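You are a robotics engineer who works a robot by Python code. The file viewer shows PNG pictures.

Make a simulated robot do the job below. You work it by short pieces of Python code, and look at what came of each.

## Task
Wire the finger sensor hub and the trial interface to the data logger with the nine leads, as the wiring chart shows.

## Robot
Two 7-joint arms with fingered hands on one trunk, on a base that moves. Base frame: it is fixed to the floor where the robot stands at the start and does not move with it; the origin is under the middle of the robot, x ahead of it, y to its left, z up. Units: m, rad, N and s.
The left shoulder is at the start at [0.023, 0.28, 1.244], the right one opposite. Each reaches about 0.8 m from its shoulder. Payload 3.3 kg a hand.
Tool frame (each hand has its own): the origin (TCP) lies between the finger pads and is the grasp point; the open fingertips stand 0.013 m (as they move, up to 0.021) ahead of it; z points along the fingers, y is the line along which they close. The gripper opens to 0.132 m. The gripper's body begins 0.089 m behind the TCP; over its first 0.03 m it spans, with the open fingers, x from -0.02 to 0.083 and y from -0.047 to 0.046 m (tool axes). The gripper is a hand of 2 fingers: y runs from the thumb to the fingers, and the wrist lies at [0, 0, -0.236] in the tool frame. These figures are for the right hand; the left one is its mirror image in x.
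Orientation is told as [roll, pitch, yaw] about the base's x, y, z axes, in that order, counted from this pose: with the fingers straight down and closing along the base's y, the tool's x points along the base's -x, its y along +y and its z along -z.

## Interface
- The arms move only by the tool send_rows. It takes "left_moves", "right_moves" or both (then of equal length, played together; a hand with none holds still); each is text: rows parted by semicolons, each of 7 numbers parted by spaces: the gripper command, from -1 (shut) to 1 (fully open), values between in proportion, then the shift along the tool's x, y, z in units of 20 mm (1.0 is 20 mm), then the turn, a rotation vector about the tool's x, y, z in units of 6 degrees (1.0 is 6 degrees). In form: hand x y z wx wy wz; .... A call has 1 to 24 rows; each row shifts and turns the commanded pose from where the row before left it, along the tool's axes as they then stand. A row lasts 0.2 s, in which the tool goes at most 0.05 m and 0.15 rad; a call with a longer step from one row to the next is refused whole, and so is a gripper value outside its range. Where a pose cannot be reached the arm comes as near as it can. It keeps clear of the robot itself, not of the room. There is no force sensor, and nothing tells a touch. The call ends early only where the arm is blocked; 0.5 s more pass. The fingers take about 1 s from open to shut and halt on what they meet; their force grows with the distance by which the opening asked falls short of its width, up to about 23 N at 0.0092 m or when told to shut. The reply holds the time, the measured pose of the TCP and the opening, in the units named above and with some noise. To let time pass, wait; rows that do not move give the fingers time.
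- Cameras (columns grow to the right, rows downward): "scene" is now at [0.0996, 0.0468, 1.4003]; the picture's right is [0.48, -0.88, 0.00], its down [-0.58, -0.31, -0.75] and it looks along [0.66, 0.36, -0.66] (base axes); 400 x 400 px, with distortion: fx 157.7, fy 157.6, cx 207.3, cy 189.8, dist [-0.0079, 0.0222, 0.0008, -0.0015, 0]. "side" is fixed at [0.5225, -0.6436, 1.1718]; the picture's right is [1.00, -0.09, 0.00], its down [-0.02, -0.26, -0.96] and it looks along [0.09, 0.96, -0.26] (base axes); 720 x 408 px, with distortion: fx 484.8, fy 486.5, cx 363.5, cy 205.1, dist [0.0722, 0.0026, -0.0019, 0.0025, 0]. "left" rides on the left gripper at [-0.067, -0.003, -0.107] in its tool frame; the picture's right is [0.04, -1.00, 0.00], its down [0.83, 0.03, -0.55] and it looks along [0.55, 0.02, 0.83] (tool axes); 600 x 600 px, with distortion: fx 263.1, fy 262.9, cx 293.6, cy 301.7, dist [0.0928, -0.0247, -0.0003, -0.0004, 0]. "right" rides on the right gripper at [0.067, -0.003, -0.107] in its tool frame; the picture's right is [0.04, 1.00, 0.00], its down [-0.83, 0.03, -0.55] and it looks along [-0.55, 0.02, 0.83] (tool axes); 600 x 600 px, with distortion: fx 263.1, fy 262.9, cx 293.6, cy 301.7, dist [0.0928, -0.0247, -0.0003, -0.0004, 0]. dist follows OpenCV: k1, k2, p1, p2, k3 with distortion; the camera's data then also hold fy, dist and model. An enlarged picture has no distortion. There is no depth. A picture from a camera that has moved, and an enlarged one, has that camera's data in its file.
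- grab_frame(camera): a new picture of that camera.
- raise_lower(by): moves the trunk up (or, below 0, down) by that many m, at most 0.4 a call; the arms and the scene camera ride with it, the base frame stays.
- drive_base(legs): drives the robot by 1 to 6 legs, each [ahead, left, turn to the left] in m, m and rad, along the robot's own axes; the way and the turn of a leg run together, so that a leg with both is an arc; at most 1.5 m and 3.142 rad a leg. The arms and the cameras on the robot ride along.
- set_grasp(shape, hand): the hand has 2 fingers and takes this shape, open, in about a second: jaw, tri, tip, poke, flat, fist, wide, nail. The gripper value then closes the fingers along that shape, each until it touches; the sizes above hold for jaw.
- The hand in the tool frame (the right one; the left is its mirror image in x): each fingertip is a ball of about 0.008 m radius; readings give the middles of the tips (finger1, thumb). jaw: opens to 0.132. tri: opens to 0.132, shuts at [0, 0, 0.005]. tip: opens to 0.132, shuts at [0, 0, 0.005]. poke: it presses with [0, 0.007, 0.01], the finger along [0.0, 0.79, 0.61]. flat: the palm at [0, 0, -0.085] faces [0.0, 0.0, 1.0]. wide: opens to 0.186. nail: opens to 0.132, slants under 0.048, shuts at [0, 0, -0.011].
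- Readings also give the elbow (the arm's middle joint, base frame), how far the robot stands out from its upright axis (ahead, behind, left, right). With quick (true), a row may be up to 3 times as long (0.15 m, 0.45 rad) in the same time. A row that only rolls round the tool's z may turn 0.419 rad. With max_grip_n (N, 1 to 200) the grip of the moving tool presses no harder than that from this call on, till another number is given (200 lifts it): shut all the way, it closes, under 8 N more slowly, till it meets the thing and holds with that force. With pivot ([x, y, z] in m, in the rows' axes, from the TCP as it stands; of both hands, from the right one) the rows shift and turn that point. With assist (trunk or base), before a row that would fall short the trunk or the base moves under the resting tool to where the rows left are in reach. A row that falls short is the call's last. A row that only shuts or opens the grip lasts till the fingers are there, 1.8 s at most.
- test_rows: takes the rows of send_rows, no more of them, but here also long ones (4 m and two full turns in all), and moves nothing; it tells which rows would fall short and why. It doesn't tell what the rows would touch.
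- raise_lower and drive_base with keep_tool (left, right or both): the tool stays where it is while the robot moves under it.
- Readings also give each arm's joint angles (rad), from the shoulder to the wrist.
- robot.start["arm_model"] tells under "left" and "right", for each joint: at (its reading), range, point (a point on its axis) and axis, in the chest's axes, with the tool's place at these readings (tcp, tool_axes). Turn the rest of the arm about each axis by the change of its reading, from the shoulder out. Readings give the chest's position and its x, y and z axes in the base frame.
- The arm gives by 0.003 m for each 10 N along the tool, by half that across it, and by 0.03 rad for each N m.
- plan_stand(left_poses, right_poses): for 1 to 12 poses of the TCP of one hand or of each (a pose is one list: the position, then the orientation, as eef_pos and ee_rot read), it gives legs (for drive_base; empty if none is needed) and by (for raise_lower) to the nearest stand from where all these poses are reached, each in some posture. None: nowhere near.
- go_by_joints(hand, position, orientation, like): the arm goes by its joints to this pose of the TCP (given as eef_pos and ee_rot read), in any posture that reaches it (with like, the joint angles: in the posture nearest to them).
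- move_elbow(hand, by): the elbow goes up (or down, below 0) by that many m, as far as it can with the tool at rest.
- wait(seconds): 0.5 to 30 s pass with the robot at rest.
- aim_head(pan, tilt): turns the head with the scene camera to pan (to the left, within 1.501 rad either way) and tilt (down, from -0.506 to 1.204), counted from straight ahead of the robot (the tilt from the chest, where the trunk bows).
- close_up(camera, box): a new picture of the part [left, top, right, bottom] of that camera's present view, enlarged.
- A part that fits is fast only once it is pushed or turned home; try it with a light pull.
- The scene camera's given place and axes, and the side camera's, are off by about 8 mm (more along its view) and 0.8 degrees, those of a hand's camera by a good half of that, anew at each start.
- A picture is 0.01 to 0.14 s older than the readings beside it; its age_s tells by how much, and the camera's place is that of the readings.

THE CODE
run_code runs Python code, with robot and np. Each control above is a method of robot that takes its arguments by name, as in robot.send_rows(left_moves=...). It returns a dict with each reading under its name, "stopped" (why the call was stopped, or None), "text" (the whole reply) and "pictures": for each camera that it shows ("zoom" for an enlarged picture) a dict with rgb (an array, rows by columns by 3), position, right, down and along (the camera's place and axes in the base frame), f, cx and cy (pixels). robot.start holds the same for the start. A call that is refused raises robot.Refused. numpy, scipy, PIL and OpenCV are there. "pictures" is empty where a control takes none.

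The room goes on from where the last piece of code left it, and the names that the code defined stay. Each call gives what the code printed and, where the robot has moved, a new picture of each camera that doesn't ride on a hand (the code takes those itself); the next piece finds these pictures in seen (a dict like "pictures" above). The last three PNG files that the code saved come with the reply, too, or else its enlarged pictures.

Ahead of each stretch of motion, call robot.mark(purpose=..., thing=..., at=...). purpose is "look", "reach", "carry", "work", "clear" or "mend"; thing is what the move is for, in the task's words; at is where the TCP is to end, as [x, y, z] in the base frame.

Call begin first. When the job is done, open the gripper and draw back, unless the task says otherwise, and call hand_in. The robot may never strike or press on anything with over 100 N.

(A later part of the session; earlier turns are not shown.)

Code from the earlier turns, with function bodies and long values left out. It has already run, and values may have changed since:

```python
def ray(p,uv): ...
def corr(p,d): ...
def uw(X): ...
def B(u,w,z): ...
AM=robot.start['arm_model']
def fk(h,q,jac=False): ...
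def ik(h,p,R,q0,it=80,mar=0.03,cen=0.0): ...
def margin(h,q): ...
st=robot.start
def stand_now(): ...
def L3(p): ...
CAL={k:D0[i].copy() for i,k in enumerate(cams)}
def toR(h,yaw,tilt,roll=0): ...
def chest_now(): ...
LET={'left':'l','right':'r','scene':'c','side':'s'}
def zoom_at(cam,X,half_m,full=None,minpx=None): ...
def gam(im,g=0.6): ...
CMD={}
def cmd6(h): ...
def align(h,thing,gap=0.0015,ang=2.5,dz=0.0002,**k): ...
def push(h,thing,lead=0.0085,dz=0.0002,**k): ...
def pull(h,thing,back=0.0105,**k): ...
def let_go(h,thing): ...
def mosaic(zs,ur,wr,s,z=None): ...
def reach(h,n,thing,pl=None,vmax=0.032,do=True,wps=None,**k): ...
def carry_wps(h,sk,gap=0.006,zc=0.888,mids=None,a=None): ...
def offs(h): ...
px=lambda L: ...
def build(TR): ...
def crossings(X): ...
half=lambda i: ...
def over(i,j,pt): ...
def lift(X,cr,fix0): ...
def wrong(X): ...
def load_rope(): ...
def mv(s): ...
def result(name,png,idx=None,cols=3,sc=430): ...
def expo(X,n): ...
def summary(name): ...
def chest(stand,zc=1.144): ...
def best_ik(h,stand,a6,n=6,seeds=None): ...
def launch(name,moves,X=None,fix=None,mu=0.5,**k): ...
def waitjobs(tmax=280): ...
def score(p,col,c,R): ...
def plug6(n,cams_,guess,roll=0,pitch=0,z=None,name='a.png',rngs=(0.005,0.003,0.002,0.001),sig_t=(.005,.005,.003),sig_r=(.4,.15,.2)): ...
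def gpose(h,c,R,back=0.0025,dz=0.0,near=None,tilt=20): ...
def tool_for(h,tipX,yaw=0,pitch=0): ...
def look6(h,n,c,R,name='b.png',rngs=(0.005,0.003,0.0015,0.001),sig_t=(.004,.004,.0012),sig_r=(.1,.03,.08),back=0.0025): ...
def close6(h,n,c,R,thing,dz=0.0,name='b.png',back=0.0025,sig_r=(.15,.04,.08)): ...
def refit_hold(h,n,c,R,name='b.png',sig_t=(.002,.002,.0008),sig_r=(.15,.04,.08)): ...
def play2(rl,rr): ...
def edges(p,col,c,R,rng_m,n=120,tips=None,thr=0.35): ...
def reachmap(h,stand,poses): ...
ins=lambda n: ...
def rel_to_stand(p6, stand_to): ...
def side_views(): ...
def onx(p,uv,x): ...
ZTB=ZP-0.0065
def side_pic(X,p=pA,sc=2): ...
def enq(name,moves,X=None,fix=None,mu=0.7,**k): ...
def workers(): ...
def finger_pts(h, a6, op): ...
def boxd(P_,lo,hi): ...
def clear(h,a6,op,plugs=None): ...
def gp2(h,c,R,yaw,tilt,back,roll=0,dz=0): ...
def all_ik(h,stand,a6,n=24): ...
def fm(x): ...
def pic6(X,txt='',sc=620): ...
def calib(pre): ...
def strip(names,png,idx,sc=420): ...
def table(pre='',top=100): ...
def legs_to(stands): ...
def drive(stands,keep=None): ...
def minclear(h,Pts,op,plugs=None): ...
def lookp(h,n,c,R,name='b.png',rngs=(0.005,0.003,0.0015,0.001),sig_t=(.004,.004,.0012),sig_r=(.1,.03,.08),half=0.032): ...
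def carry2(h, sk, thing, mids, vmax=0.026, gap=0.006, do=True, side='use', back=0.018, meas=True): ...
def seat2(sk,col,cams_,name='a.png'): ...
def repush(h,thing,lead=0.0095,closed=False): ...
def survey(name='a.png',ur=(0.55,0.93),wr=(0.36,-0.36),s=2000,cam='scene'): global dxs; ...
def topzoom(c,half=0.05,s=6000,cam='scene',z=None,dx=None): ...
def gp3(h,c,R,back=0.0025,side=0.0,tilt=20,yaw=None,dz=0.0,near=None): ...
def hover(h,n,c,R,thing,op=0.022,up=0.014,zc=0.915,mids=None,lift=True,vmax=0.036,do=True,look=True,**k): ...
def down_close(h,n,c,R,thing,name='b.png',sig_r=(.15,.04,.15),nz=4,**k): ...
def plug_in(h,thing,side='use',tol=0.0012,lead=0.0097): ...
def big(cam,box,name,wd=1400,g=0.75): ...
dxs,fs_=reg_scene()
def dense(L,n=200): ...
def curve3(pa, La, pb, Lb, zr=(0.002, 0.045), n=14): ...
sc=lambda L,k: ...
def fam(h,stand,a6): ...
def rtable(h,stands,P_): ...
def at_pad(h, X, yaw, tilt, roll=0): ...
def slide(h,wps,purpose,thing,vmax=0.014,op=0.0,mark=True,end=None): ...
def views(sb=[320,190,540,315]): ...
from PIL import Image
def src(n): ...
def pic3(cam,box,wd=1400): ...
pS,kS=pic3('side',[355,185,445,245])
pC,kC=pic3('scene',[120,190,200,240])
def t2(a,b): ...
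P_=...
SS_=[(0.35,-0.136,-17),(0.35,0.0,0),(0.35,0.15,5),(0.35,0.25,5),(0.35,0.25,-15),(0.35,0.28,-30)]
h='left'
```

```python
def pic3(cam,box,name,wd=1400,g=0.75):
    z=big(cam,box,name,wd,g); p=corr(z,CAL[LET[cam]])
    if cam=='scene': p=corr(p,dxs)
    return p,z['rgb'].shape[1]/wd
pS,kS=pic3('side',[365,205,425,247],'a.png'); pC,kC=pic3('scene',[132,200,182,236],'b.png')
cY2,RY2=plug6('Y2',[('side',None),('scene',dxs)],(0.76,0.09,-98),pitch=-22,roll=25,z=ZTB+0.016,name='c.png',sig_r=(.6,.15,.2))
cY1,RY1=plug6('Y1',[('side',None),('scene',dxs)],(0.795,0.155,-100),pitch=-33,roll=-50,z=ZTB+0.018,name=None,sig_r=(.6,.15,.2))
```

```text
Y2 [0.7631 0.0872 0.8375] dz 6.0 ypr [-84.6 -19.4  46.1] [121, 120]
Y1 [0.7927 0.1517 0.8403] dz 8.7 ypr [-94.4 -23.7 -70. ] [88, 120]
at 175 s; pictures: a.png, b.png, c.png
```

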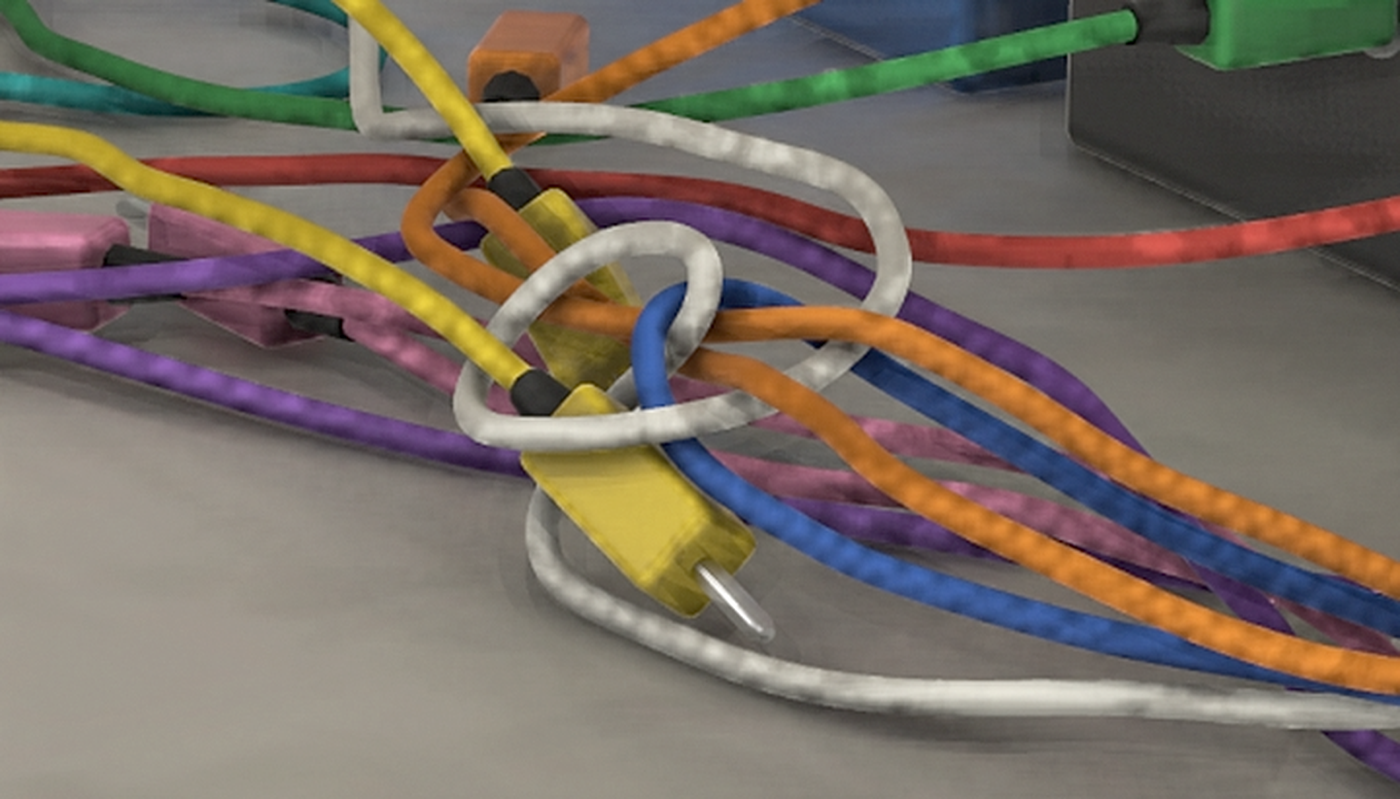

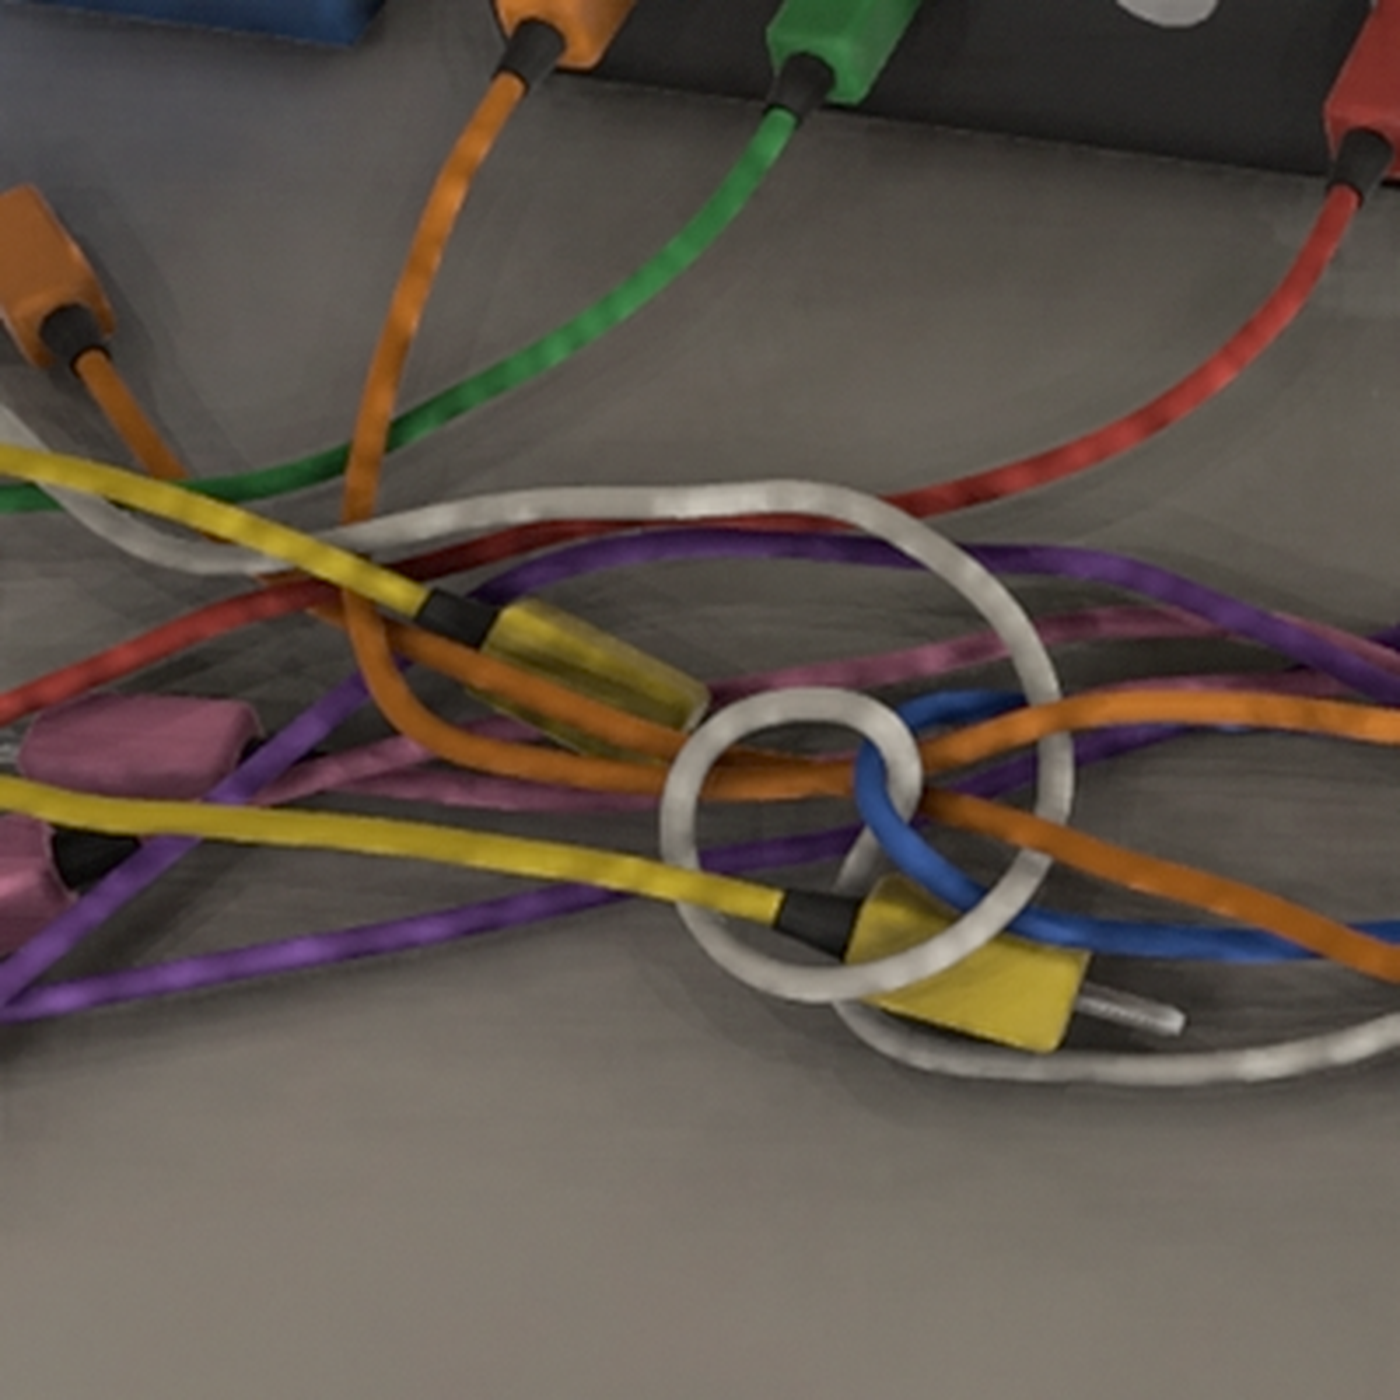

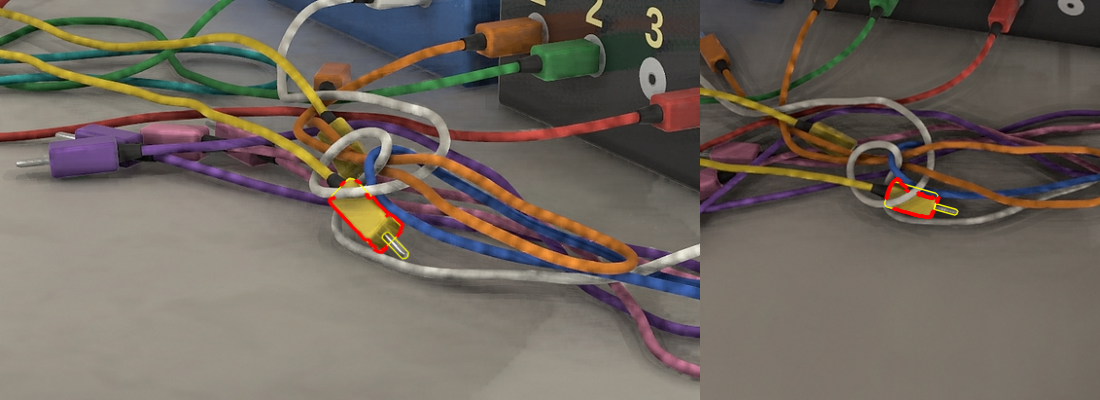

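```python
SS_=[(0.35,-0.136,-17),(0.35,-0.10,0),(0.35,-0.05,-5),(0.35,0.0,0),(0.35,0.08,0),(0.35,0.15,5),(0.35,0.25,5),(0.35,0.25,15),(0.30,0.25,15),(0.28,0.1,0),(0.28,-0.05,0),(0.25,0.25,0)]
zg=0.836
P_={'O2':[0.862,0.274,zg,50,20],'IND':ins('INDEX'),'MID':ins('MIDDLE'),'3':ins('3'),'5':ins('5'),'6':ins('6'),'8':ins('8'),'FOR':ins('FORCE'),'STO':ins('STOP'),'MOT':ins('MOTOR'),
'P1+':[0.707,0.222,zg,165,20],'P1-':[0.707,0.222,zg,-195,20],'P2':[0.727,0.237,zg,125,20],'K1':[0.752,0.225,zg,130,20],'K2':[0.78,0.213,zg,100,20],'T+':[0.535,0.398,zg,175,20],'T-':[0.535,0.398,zg,-185,20]}
rtable('left',SS_,P_); rtable('right',SS_,P_)
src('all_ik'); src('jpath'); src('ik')
```

```text
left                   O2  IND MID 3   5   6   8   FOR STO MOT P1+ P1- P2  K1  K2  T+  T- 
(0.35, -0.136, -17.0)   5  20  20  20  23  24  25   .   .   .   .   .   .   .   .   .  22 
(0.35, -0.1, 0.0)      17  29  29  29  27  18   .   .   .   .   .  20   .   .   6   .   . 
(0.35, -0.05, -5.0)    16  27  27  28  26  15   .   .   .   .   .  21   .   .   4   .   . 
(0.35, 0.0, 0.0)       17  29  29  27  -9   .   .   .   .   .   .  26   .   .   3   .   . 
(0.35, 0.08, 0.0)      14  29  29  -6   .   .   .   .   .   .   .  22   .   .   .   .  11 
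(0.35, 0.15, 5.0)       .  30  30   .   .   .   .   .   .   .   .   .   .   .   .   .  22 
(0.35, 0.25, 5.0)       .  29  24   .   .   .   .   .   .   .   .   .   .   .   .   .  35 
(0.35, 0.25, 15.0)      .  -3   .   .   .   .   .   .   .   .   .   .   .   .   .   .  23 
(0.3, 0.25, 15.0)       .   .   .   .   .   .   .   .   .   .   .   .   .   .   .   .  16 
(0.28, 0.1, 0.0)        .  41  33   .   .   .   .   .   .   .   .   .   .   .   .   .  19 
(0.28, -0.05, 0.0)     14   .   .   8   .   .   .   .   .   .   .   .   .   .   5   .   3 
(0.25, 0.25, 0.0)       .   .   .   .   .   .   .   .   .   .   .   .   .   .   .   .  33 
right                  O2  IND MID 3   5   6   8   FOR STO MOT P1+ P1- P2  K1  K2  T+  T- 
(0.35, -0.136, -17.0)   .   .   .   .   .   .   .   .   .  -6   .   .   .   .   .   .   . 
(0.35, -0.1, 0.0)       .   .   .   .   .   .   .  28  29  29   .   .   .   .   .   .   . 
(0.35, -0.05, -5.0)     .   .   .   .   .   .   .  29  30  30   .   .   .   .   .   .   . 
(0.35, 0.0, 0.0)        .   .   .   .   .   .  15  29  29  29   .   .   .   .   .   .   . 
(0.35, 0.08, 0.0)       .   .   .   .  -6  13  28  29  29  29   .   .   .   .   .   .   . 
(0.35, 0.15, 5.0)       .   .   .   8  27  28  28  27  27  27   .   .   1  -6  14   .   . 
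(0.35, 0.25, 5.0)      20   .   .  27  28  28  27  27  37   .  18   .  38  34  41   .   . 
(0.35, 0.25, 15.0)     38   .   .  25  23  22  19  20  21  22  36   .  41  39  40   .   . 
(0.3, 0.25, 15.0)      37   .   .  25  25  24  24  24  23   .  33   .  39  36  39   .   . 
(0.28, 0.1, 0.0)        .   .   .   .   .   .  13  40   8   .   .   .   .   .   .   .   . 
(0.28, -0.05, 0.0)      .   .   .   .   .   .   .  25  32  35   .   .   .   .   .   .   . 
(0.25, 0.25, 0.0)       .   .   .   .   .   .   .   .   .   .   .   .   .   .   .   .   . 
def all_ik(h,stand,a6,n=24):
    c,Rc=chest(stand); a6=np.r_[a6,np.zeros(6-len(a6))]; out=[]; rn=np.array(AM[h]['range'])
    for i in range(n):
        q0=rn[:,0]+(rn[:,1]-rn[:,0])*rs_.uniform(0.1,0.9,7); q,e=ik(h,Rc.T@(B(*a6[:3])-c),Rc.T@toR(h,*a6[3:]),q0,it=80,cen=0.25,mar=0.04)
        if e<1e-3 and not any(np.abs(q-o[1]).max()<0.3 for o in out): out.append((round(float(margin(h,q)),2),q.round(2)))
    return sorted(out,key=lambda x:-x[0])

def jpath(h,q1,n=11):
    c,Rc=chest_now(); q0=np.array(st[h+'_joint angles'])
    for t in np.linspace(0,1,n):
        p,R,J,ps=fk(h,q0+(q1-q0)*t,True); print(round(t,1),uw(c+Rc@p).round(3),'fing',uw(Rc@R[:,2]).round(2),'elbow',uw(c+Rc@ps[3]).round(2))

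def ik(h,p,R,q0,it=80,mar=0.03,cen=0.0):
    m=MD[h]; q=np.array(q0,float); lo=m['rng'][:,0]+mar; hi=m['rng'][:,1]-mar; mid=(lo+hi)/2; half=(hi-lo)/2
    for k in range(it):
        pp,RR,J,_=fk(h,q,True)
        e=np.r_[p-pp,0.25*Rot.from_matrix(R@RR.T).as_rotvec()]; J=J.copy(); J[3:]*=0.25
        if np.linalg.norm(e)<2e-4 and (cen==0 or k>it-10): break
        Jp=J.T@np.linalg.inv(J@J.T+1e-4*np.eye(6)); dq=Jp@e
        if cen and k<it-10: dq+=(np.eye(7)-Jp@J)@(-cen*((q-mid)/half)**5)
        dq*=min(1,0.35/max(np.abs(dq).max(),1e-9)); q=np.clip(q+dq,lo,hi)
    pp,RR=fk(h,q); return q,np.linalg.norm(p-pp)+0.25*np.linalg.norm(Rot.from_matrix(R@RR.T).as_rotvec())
at 175 s; pictures: none, as the robot has not moved
```

```python
P_={'%d'%i:[u,w,zg,y,20] for i,(u,w,y) in enumerate([(0.66,0.0,-70),(0.66,0.05,-70),(0.66,0.10,-70),(0.62,0.0,-80),(0.62,0.05,-80),(0.62,0.10,-80),(0.68,0.02,-55),(0.68,0.08,-55)])}
rtable('left',[(0.35,-0.136,-17),(0.35,-0.10,0),(0.35,-0.05,-5),(0.35,0.0,0),(0.30,-0.1,0),(0.30,0.0,0)],P_)
def qpath(h,Pts,q0=None,stand=None):
    c,Rc=chest_now() if stand is None else chest(stand); q=np.array(st[h+'_joint angles'] if q0 is None else q0)
    for a in Pts:
        q,e=ik(h,Rc.T@(B(*a[:3])-c),Rc.T@toR(h,*a[3:6]),q,it=40,cen=0.1,mar=0.03); ps=fk(h,q,True)[3]
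        print(np.round(a,3),'e',round(e*1000,1),'q',q.round(2),'m',round(margin(h,q),2),'elbow',uw(c+Rc@ps[3]).round(2))
    return q
ctr=np.array([0.785,0.160,0.846])
def arc(el,r,u): return [u,ctr[1]+r*np.cos(np.radians(el)),ctr[2]+r*np.sin(np.radians(el))]
W1=[arc(20,0.285,0.745)+[-15,30,-12],arc(45,0.28,0.755)+[-40,40,0],arc(70,0.28,0.765)+[-65,52,0],arc(90,0.295,0.768)+[-80,60,0],[0.768,0.135,1.20,-85,66,0],[0.765,0.125,1.29,-85,75,0]]
q_=qpath('left',W1)
W2=[[0.70,0.07,1.28,-85,75,0],[0.66,0.04,1.22,-85,70,0],[0.64,0.09,1.13,-85,58,0],[0.61,0.20,1.02,-80,40,0],[0.585,0.29,0.90,-75,25,0],[0.575,0.33,0.842,-70,20,0]]
qpath('left',W2,q_)
print(uw(chest_now()[0]), np.array(AM['left']['range']).round(2).tolist())
```

```text
left                   0   1   2   3   4   5   6   7  
(0.35, -0.136, -17.0)   .   .   .   .   .   .   .   . 
(0.35, -0.1, 0.0)      25  19  17  14   8   6  24  18 
(0.35, -0.05, -5.0)    25  15   9  14   4   .  23  12 
(0.35, 0.0, 0.0)       36  35  25  36  24  14  38  31 
(0.3, -0.1, 0.0)       41  39  37  35  29  28  39  37 
(0.3, 0.0, 0.0)        39  42  41  40  43  35  41  40 
[  0.745   0.428   0.943 -15.     30.    -12.   ] e 0.0 q [ 1.03  2.13 -1.22  1.54 -0.97  0.7  -0.31] m 0.44 elbow [0.44 0.4  1.22]
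[  0.755   0.358   1.044 -40.     40.      0.   ] e 0.0 q [ 1.03  2.27 -0.95  1.77 -0.96  0.8  -0.4 ] m 0.3 elbow [0.4  0.39 1.25]
[  0.765   0.256   1.109 -65.     52.      0.   ] e 0.0 q [ 0.92  2.16 -0.72  1.74 -0.9   1.12 -0.5 ] m 0.4 elbow [0.44 0.39 1.25]
[  0.768   0.16    1.141 -80.     60.      0.   ] e 0.0 q [ 0.88  1.97 -0.51  1.82 -0.81  1.16 -0.35] m 0.59 elbow [0.48 0.4  1.23]
[  0.768   0.135   1.2   -85.     66.      0.   ] e 0.0 q [ 0.72  1.91 -0.24  1.73 -0.76  1.27 -0.22] m 0.65 elbow [0.51 0.4  1.23]
[  0.765   0.125   1.29  -85.     75.      0.   ] e 0.0 q [ 0.61  1.86  0.07  1.62 -0.67  1.32  0.05] m 0.69 elbow [0.52 0.4  1.23]
[  0.7    0.07   1.28 -85.    75.     0.  ] e 0.0 q [ 0.87  1.5   0.39  1.97 -1.17  1.01  0.2 ] m 0.29 elbow [0.57 0.39 1.16]
[  0.66   0.04   1.22 -85.    70.     0.  ] e 0.0 q [ 0.46  1.35  0.9   2.3  -1.18  0.95  0.4 ] m 0.21 elbow [0.58 0.39 1.11]
[  0.64   0.09   1.13 -85.    58.     0.  ] e 0.0 q [-0.46  1.29  1.72  2.39 -1.39  1.1   0.05] m 0.07 elbow [0.52 0.41 1.1 ]
[  0.61   0.2    1.02 -80.    40.     0.  ] e 222.1 q [-1.12  0.93  2.31  2.38 -1.44  1.07 -0.72] m 0.03 elbow [0.39 0.4  1.1 ]
[  0.585   0.29    0.9   -75.     25.      0.   ] e 324.3 q [-1.12  0.71  2.01  2.3  -1.44  0.66 -1.11] m 0.03 elbow [0.34 0.38 1.07]
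[  0.575   0.33    0.842 -70.     20.      0.   ] e 267.4 q [-1.12  0.71  1.69  2.16 -1.44  0.35 -1.18] m 0.03 elbow [0.34 0.38 1.07]
[ 0.3643 -0.1384  1.1434] [[-1.15, 2.97], [-0.4, 2.57], [-2.57, 2.57], [0.03, 2.51], [-1.47, 1.47], [-2.01, 2.01], [-3.0, 3.0]]
at 175 s; pictures: none, as the robot has not moved
```

```python
for sd in [(0.35,0.0,0),(0.35,0.05,0)]:
    print(sd)
    q=np.array(st['left_joint angles']); a=cmd6('left')
    for t in (0.33,0.66,1):
        s_=np.array(stand_now())*(1-t)+np.array(sd)*t; q=qpath('left',[a],q,s_)
    W2=[[0.71,0.07,1.28,-85,72,0],[0.67,0.02,1.22,-85,65,0],[0.655,0.07,1.13,-85,55,0],[0.63,0.18,1.02,-80,42,0],[0.61,0.26,0.92,-75,32,0],[0.595,0.31,0.842,-70,28,0]]
    qpath('left',W1+W2,q,sd)
```

```text
(0.35, 0.0, 0)
[  0.738   0.449   0.845  -2.976  26.117 -20.058] e 0.0 q [ 1.31  1.86 -1.57  1.5  -0.88  0.53 -0.14] m 0.59 elbow [0.44 0.46 1.16]
[  0.738   0.449   0.845  -2.976  26.117 -20.058] e 0.0 q [ 1.22  1.73 -1.43  1.67 -0.86  0.38  0.02] m 0.61 elbow [0.42 0.51 1.16]
[  0.738   0.449   0.845  -2.976  26.117 -20.058] e 0.0 q [ 1.2   1.53 -1.31  1.77 -0.92  0.23  0.14] m 0.54 elbow [0.42 0.56 1.14]
[  0.745   0.428   0.943 -15.     30.    -12.   ] e 0.0 q [ 1.48  1.51 -1.16  1.89 -1.29  0.22  0.14] m 0.18 elbow [0.42 0.56 1.15]
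[  0.755   0.358   1.044 -40.     40.      0.   ] e 0.0 q [ 1.88  1.42 -1.25  2.03 -1.36  0.32  0.07] m 0.1 elbow [0.44 0.56 1.17]
[  0.765   0.256   1.109 -65.     52.      0.   ] e 0.0 q [ 1.98  1.25 -1.36  1.88 -1.13  0.61 -0.12] m 0.33 elbow [0.49 0.54 1.19]
[  0.768   0.16    1.141 -80.     60.      0.   ] e 0.0 q [ 1.92  1.04 -1.36  1.79 -0.92  0.71 -0.12] m 0.55 elbow [0.54 0.51 1.2 ]
[  0.768   0.135   1.2   -85.     66.      0.   ] e 0.0 q [ 1.96  0.94 -1.32  1.65 -0.87  0.83 -0.09] m 0.59 elbow [0.56 0.49 1.22]
[  0.765   0.125   1.29  -85.     75.      0.   ] e 0.0 q [ 2.01  0.89 -1.21  1.54 -0.81  0.89  0.05] m 0.66 elbow [0.56 0.48 1.23]
[  0.71   0.07   1.28 -85.    72.     0.  ] e 0.0 q [ 1.97  0.87 -1.08  1.84 -0.79  0.67  0.28] m 0.67 elbow [0.57 0.48 1.23]
[  0.67   0.02   1.22 -85.    65.     0.  ] e 0.0 q [ 1.96  0.79 -1.09  2.08 -0.8   0.46  0.42] m 0.43 elbow [0.58 0.46 1.23]
[  0.655   0.07    1.13  -85.     55.      0.   ] e 0.0 q [ 1.9   0.95 -1.17  2.26 -0.87  0.48  0.33] m 0.25 elbow [0.56 0.49 1.21]
[  0.63   0.18   1.02 -80.    42.     0.  ] e 0.0 q [ 1.84  1.29 -1.28  2.48 -1.03  0.5   0.12] m 0.04 elbow [0.48 0.55 1.18]
[  0.61   0.26   0.92 -75.    32.     0.  ] e 24.6 q [ 1.64  1.51 -1.38  2.48 -1.13  0.31 -0.16] m 0.03 elbow [0.42 0.56 1.15]
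[  0.595   0.31    0.842 -70.     28.      0.   ] e 0.0 q [ 1.3   1.64 -1.45  2.44 -0.99  0.08 -0.44] m 0.07 elbow [0.39 0.56 1.15]
(0.35, 0.05, 0)
[  0.738   0.449   0.845  -2.976  26.117 -20.058] e 0.0 q [ 1.34  1.88 -1.59  1.59 -0.87  0.48 -0.09] m 0.6 elbow [0.43 0.48 1.16]
[  0.738   0.449   0.845  -2.976  26.117 -20.058] e 0.0 q [ 1.26  1.73 -1.46  1.81 -0.83  0.29  0.12] m 0.63 elbow [0.42 0.55 1.15]
[  0.738   0.449   0.845  -2.976  26.117 -20.058] e 0.0 q [ 1.24  1.5  -1.35  1.94 -0.9   0.1   0.3 ] m 0.57 elbow [0.42 0.61 1.13]
[  0.745   0.428   0.943 -15.     30.    -12.   ] e 0.0 q [ 1.56  1.45 -1.24  2.06 -1.26  0.15  0.35] m 0.21 elbow [0.44 0.61 1.15]
[  0.755   0.358   1.044 -40.     40.      0.   ] e 0.0 q [ 1.96  1.33 -1.33  2.16 -1.3   0.26  0.29] m 0.17 elbow [0.46 0.6  1.18]
[  0.765   0.256   1.109 -65.     52.      0.   ] e 0.0 q [ 1.97  1.17 -1.35  1.98 -1.04  0.5   0.06] m 0.43 elbow [0.51 0.58 1.2 ]
[  0.768   0.16    1.141 -80.     60.      0.   ] e 0.0 q [ 1.89  0.93 -1.33  1.84 -0.86  0.59 -0.  ] m 0.61 elbow [0.56 0.54 1.21]
[  0.768   0.135   1.2   -85.     66.      0.   ] e 0.0 q [ 1.93  0.84 -1.28  1.7  -0.82  0.71  0.01] m 0.65 elbow [0.58 0.52 1.22]
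[  0.765   0.125   1.29  -85.     75.      0.   ] e 0.0 q [ 1.98  0.79 -1.18  1.59 -0.77  0.75  0.12] m 0.7 elbow [0.58 0.51 1.23]
[  0.71   0.07   1.28 -85.    72.     0.  ] e 0.0 q [ 1.98  0.74 -1.09  1.84 -0.77  0.54  0.33] m 0.67 elbow [0.59 0.5  1.24]
[  0.67   0.02   1.22 -85.    65.     0.  ] e 0.0 q [ 1.97  0.63 -1.12  2.03 -0.8   0.34  0.46] m 0.48 elbow [0.61 0.47 1.24]
[  0.655   0.07    1.13  -85.     55.      0.   ] e 0.0 q [ 1.92  0.77 -1.2   2.23 -0.86  0.35  0.42] m 0.28 elbow [0.59 0.51 1.22]
[  0.63   0.18   1.02 -80.    42.     0.  ] e 17.2 q [ 1.88  1.1  -1.32  2.48 -0.98  0.35  0.31] m 0.03 elbow [0.53 0.57 1.19]
[  0.61   0.26   0.92 -75.    32.     0.  ] e 75.1 q [ 1.72  1.33 -1.48  2.48 -1.08  0.18  0.07] m 0.03 elbow [0.47 0.6  1.16]
[  0.595   0.31    0.842 -70.     28.      0.   ] e 42.3 q [ 1.39  1.47 -1.53  2.48 -1.   -0.07 -0.21] m 0.03 elbow [0.43 0.61 1.13]
at 175 s; pictures: none, as the robot has not moved
```

```python
sd=(0.35,0.0,0)
q=np.array([1.2,1.53,-1.31,1.77,-0.92,0.23,0.14])
W1=[arc(20,0.285,0.745)+[-6,22,-28],arc(45,0.28,0.755)+[-10,18,-40],arc(70,0.28,0.765)+[-14,15,-50],arc(90,0.295,0.768)+[-16,12,-56],[0.768,0.135,1.20,-16,10,-60],[0.765,0.125,1.29,-16,10,-66]]
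W2=[[0.71,0.07,1.28,-16,6,-64],[0.665,0.0,1.22,-16,4,-58],[0.655,0.04,1.13,-16,0,-48],[0.635,0.15,1.02,-14,-6,-36],[0.62,0.23,0.92,-12,-8,-26],[0.61,0.29,0.842,-10,-6,-18]]
qpath('left',W1+W2,q,sd)
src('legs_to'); print(stand_now(), legs_to([sd]))
```

```text
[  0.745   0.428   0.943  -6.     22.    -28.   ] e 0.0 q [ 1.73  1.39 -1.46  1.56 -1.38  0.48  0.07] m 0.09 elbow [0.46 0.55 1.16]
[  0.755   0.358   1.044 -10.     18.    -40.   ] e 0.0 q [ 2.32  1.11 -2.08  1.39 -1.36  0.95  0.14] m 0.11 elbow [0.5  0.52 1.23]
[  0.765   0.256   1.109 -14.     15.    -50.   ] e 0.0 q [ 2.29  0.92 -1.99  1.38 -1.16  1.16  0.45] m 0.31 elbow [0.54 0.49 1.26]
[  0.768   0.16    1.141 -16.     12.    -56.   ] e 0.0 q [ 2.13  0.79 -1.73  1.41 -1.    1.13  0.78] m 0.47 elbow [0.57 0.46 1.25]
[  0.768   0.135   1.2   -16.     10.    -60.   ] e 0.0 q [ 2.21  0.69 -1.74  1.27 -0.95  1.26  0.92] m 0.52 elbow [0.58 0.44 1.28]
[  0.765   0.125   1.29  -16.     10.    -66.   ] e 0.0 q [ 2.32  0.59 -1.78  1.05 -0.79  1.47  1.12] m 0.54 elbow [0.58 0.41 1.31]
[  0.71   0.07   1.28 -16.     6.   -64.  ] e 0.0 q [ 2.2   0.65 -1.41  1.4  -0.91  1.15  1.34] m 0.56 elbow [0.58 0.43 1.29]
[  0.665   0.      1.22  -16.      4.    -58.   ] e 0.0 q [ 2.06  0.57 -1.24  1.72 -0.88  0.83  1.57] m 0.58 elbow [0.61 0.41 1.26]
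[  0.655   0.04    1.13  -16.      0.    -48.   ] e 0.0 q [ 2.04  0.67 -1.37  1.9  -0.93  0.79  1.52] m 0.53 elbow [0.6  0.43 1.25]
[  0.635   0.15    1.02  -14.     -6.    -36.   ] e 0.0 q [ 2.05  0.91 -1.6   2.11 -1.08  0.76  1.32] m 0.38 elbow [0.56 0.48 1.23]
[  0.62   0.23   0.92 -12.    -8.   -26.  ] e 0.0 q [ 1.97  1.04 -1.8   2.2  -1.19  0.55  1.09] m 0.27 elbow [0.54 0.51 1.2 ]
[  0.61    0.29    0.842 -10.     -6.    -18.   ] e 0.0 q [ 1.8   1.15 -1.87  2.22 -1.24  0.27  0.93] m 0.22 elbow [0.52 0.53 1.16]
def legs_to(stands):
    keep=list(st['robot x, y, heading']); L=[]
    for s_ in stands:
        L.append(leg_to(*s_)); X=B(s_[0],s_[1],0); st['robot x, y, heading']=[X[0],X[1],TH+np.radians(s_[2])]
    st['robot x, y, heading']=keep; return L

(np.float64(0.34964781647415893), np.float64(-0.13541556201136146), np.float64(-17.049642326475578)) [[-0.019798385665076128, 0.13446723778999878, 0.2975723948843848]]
at 175 s; pictures: none, as the robot has not moved
```

```python
robot.mark(purpose='carry',thing='yellow lead',at=L3(CMD['left'][0]))
drive((0.348,0.0,0),keep='left')
views([330,180,480,265])
```

```text
stand [ 0.349 -0.005  0.426] t 178.4 L [  0.738   0.449   0.845  -2.413  26.    -20.281] R [  0.793  -0.276   1.001 -32.771  13.866   0.179] grip 0.0 0.0272 None
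scene reg 7 [ 0.2  0.5 -0.5 -0.3 -0.8  1.4]
at 178 s; pictures: scene, side, a.png, b.png, c.png
```

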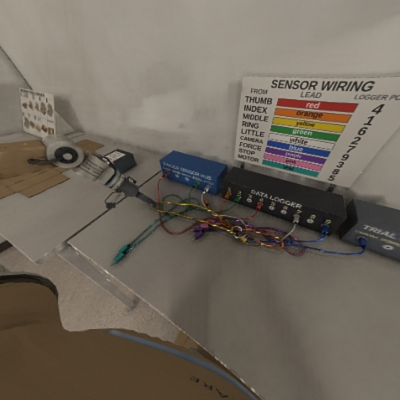

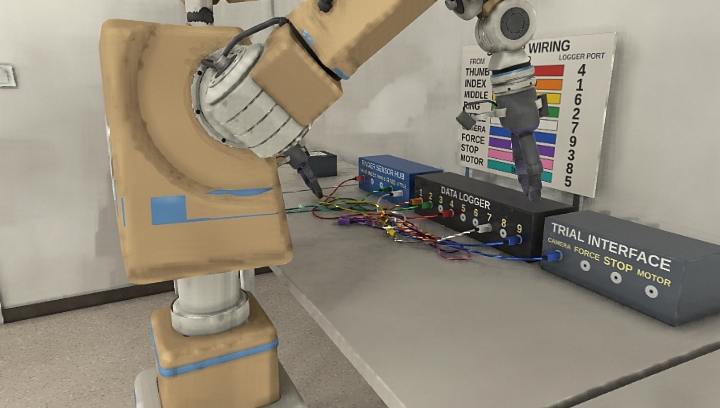

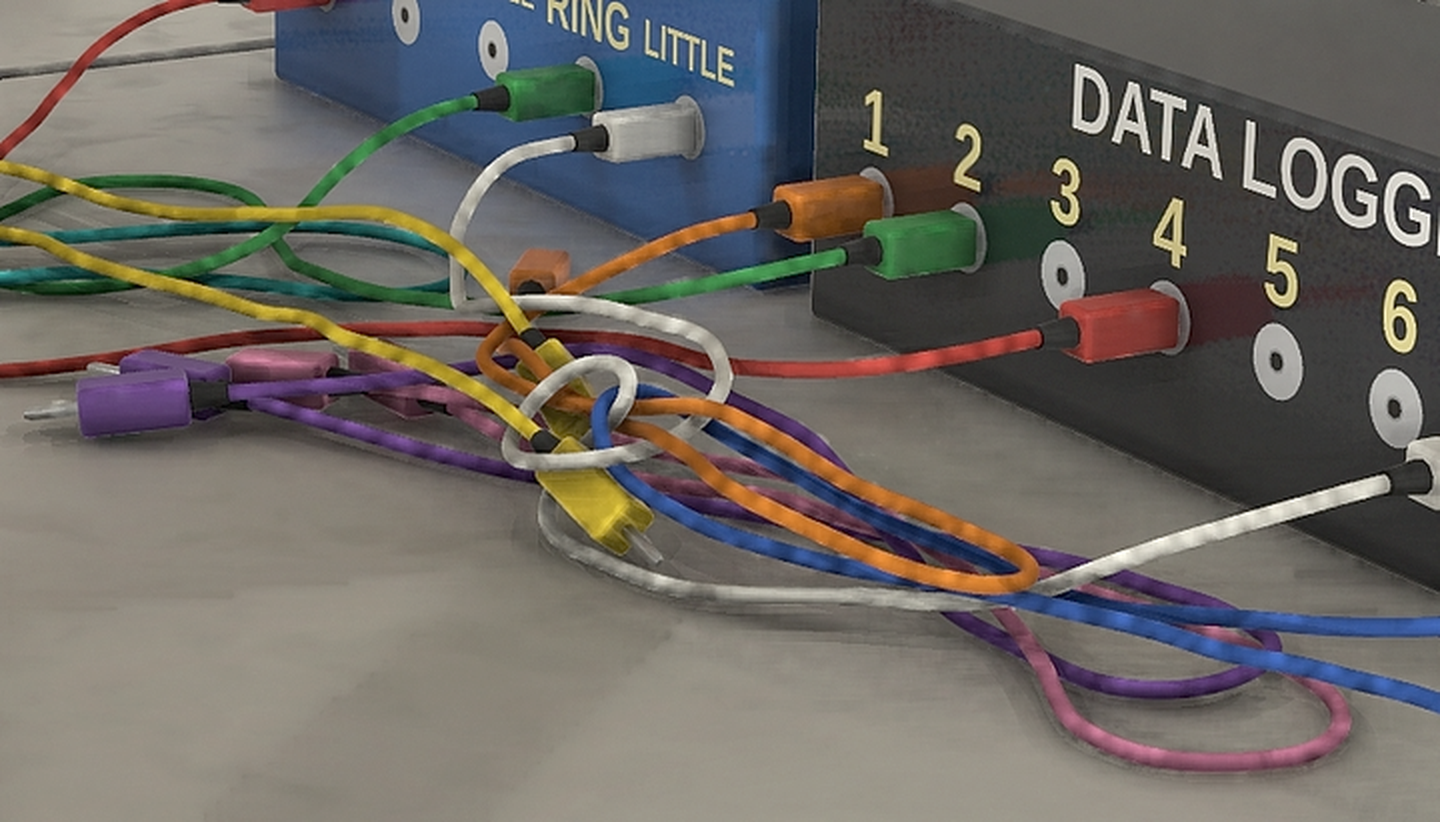

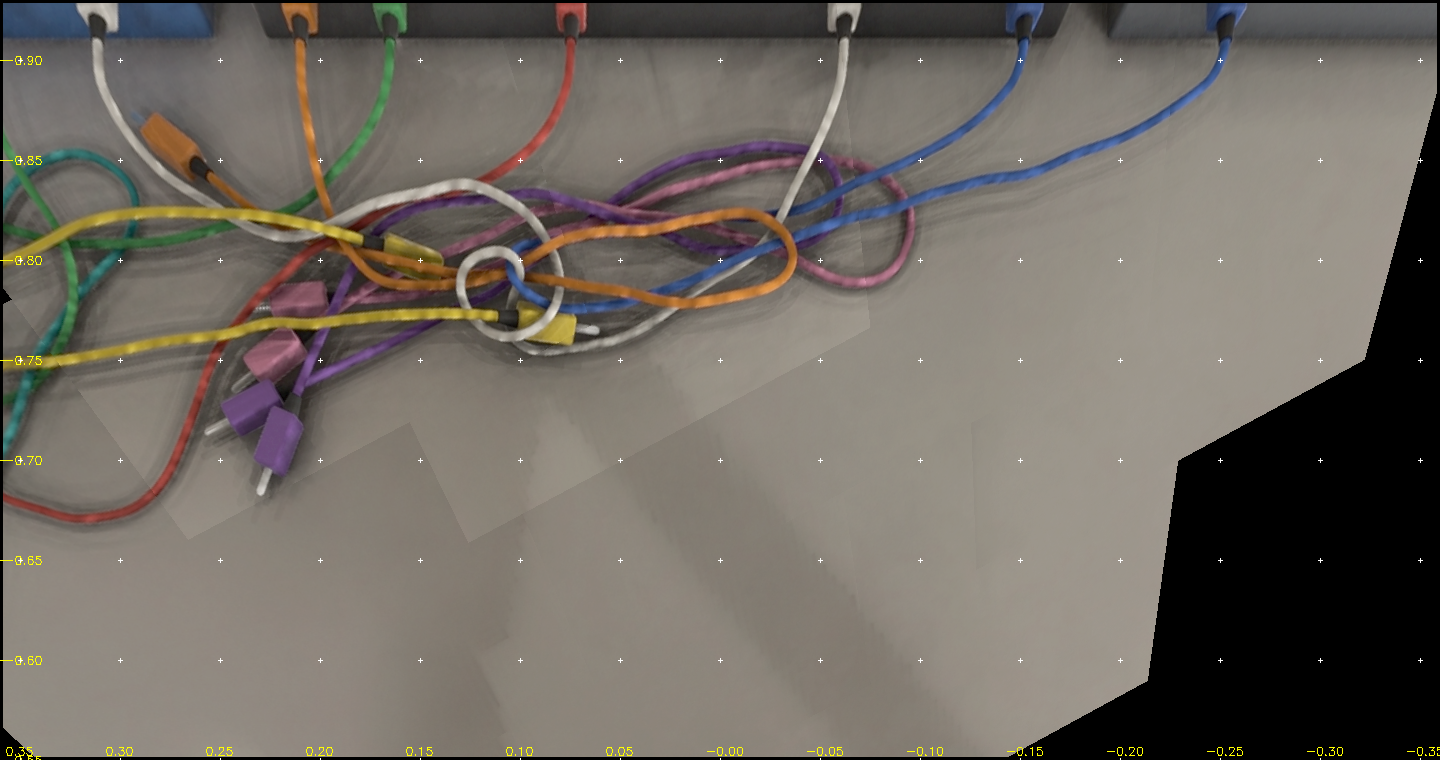

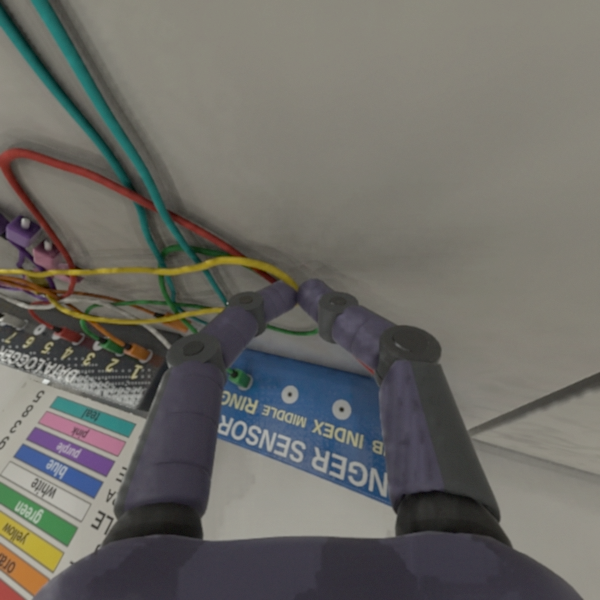

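```python
W1=[arc(22,0.280,0.745)+[-8,28,-22],arc(47,0.272,0.752)+[-12,26,-33],arc(70,0.275,0.760)+[-15,20,-46],arc(89,0.295,0.764)+[-16,14,-55]]
ok=slide(h,W1,'work','yellow lead',vmax=0.028,end=[0.762,0.125,1.29])
big('side',[320,90,500,265],'a.png',1200,0.8); pS,kS=pic3('side',[365,195,435,247],'b.png'); z=zoom_at('scene',B(0.78,0.12,0.86),0.09); Image.fromarray(gam(z['rgb'],0.75)).resize((1100,1100),Image.LANCZOS).save('c.png')
```

```text
left 17 rows t 182.3 cmd [  0.7636   0.1647   1.141  -16.0453  14.0109 -54.9934] seen-cmd [-1.4 -1.5  0.2] grip 0.0 q [2.073, 0.827, -1.555, 1.477, -1.117, 1.031, 0.752]
at 183 s; pictures: scene, side, a.png, b.png, c.png
```

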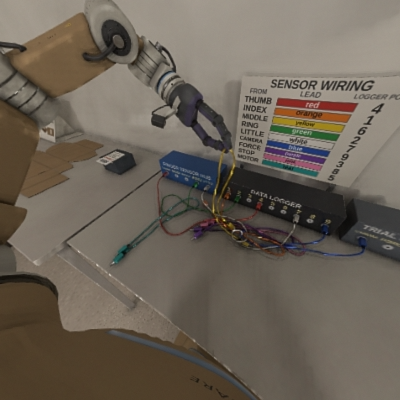

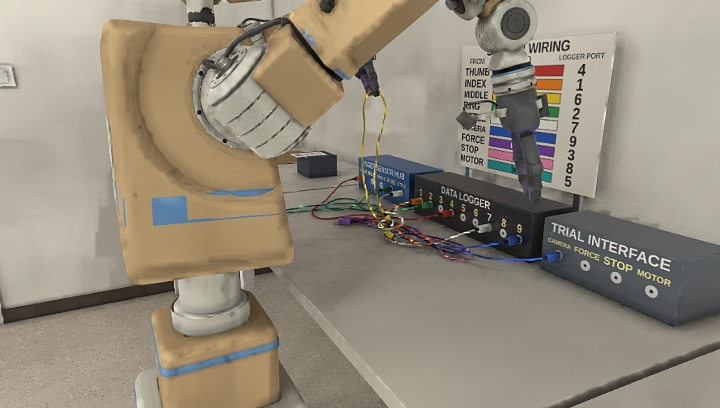

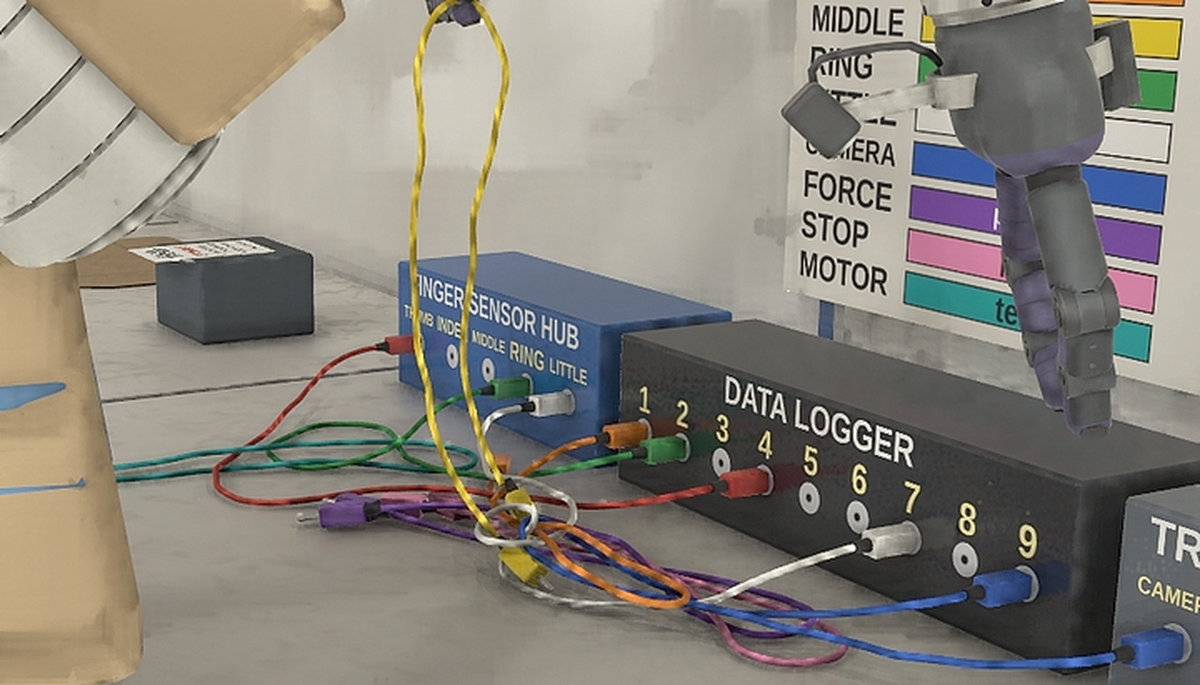

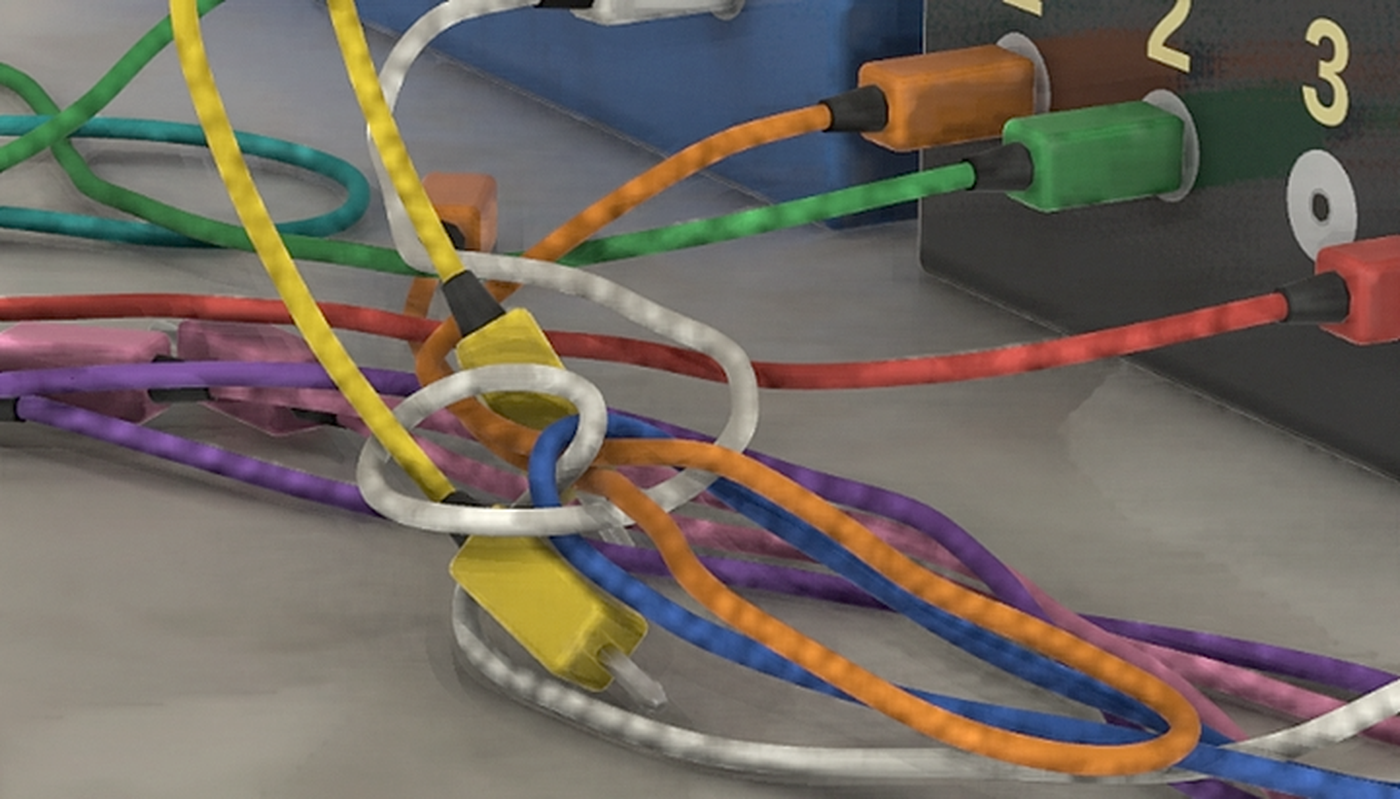

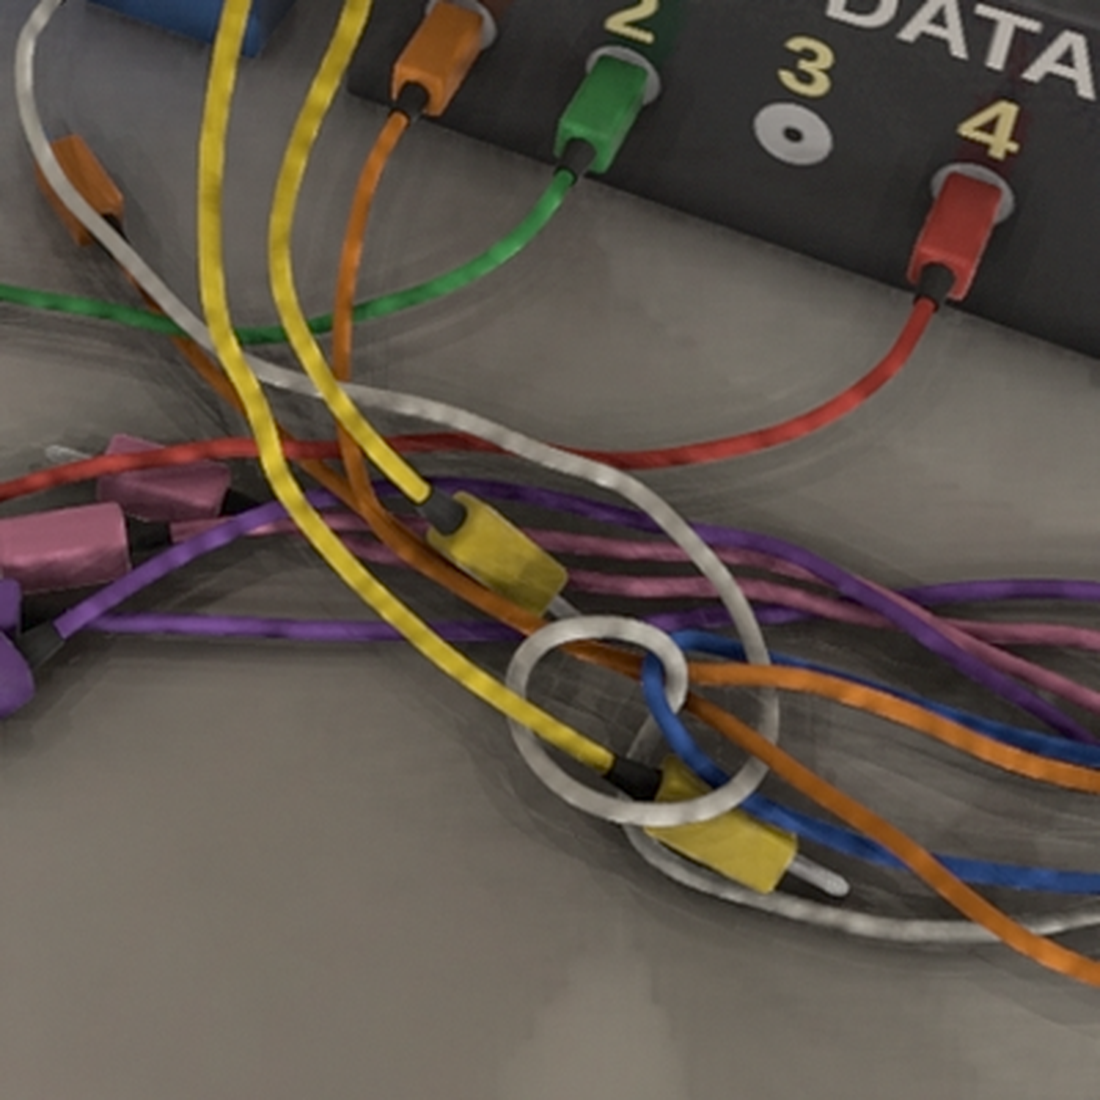

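```python
ok=slide(h,[[0.762,0.162,1.192,-16,12,-59]],'work','yellow lead',vmax=0.011,mark=False)
big('side',[320,90,500,265],'a.png',1200,0.8); pS,kS=pic3('side',[355,185,445,247],'b.png'); z=zoom_at('scene',B(0.78,0.12,0.86),0.09); Image.fromarray(gam(z['rgb'],0.75)).resize((1100,1100),Image.LANCZOS).save('c.png')
```

```text
left 6 rows t 185.0 cmd [  0.7616   0.1619   1.1924 -16.0437  12.0275 -58.9635] seen-cmd [-1.3 -0.2  1.3] grip 0.0 q [2.183, 0.74, -1.618, 1.297, -1.185, 1.201, 0.723]
at 185 s; pictures: scene, side, a.png, b.png, c.png
```

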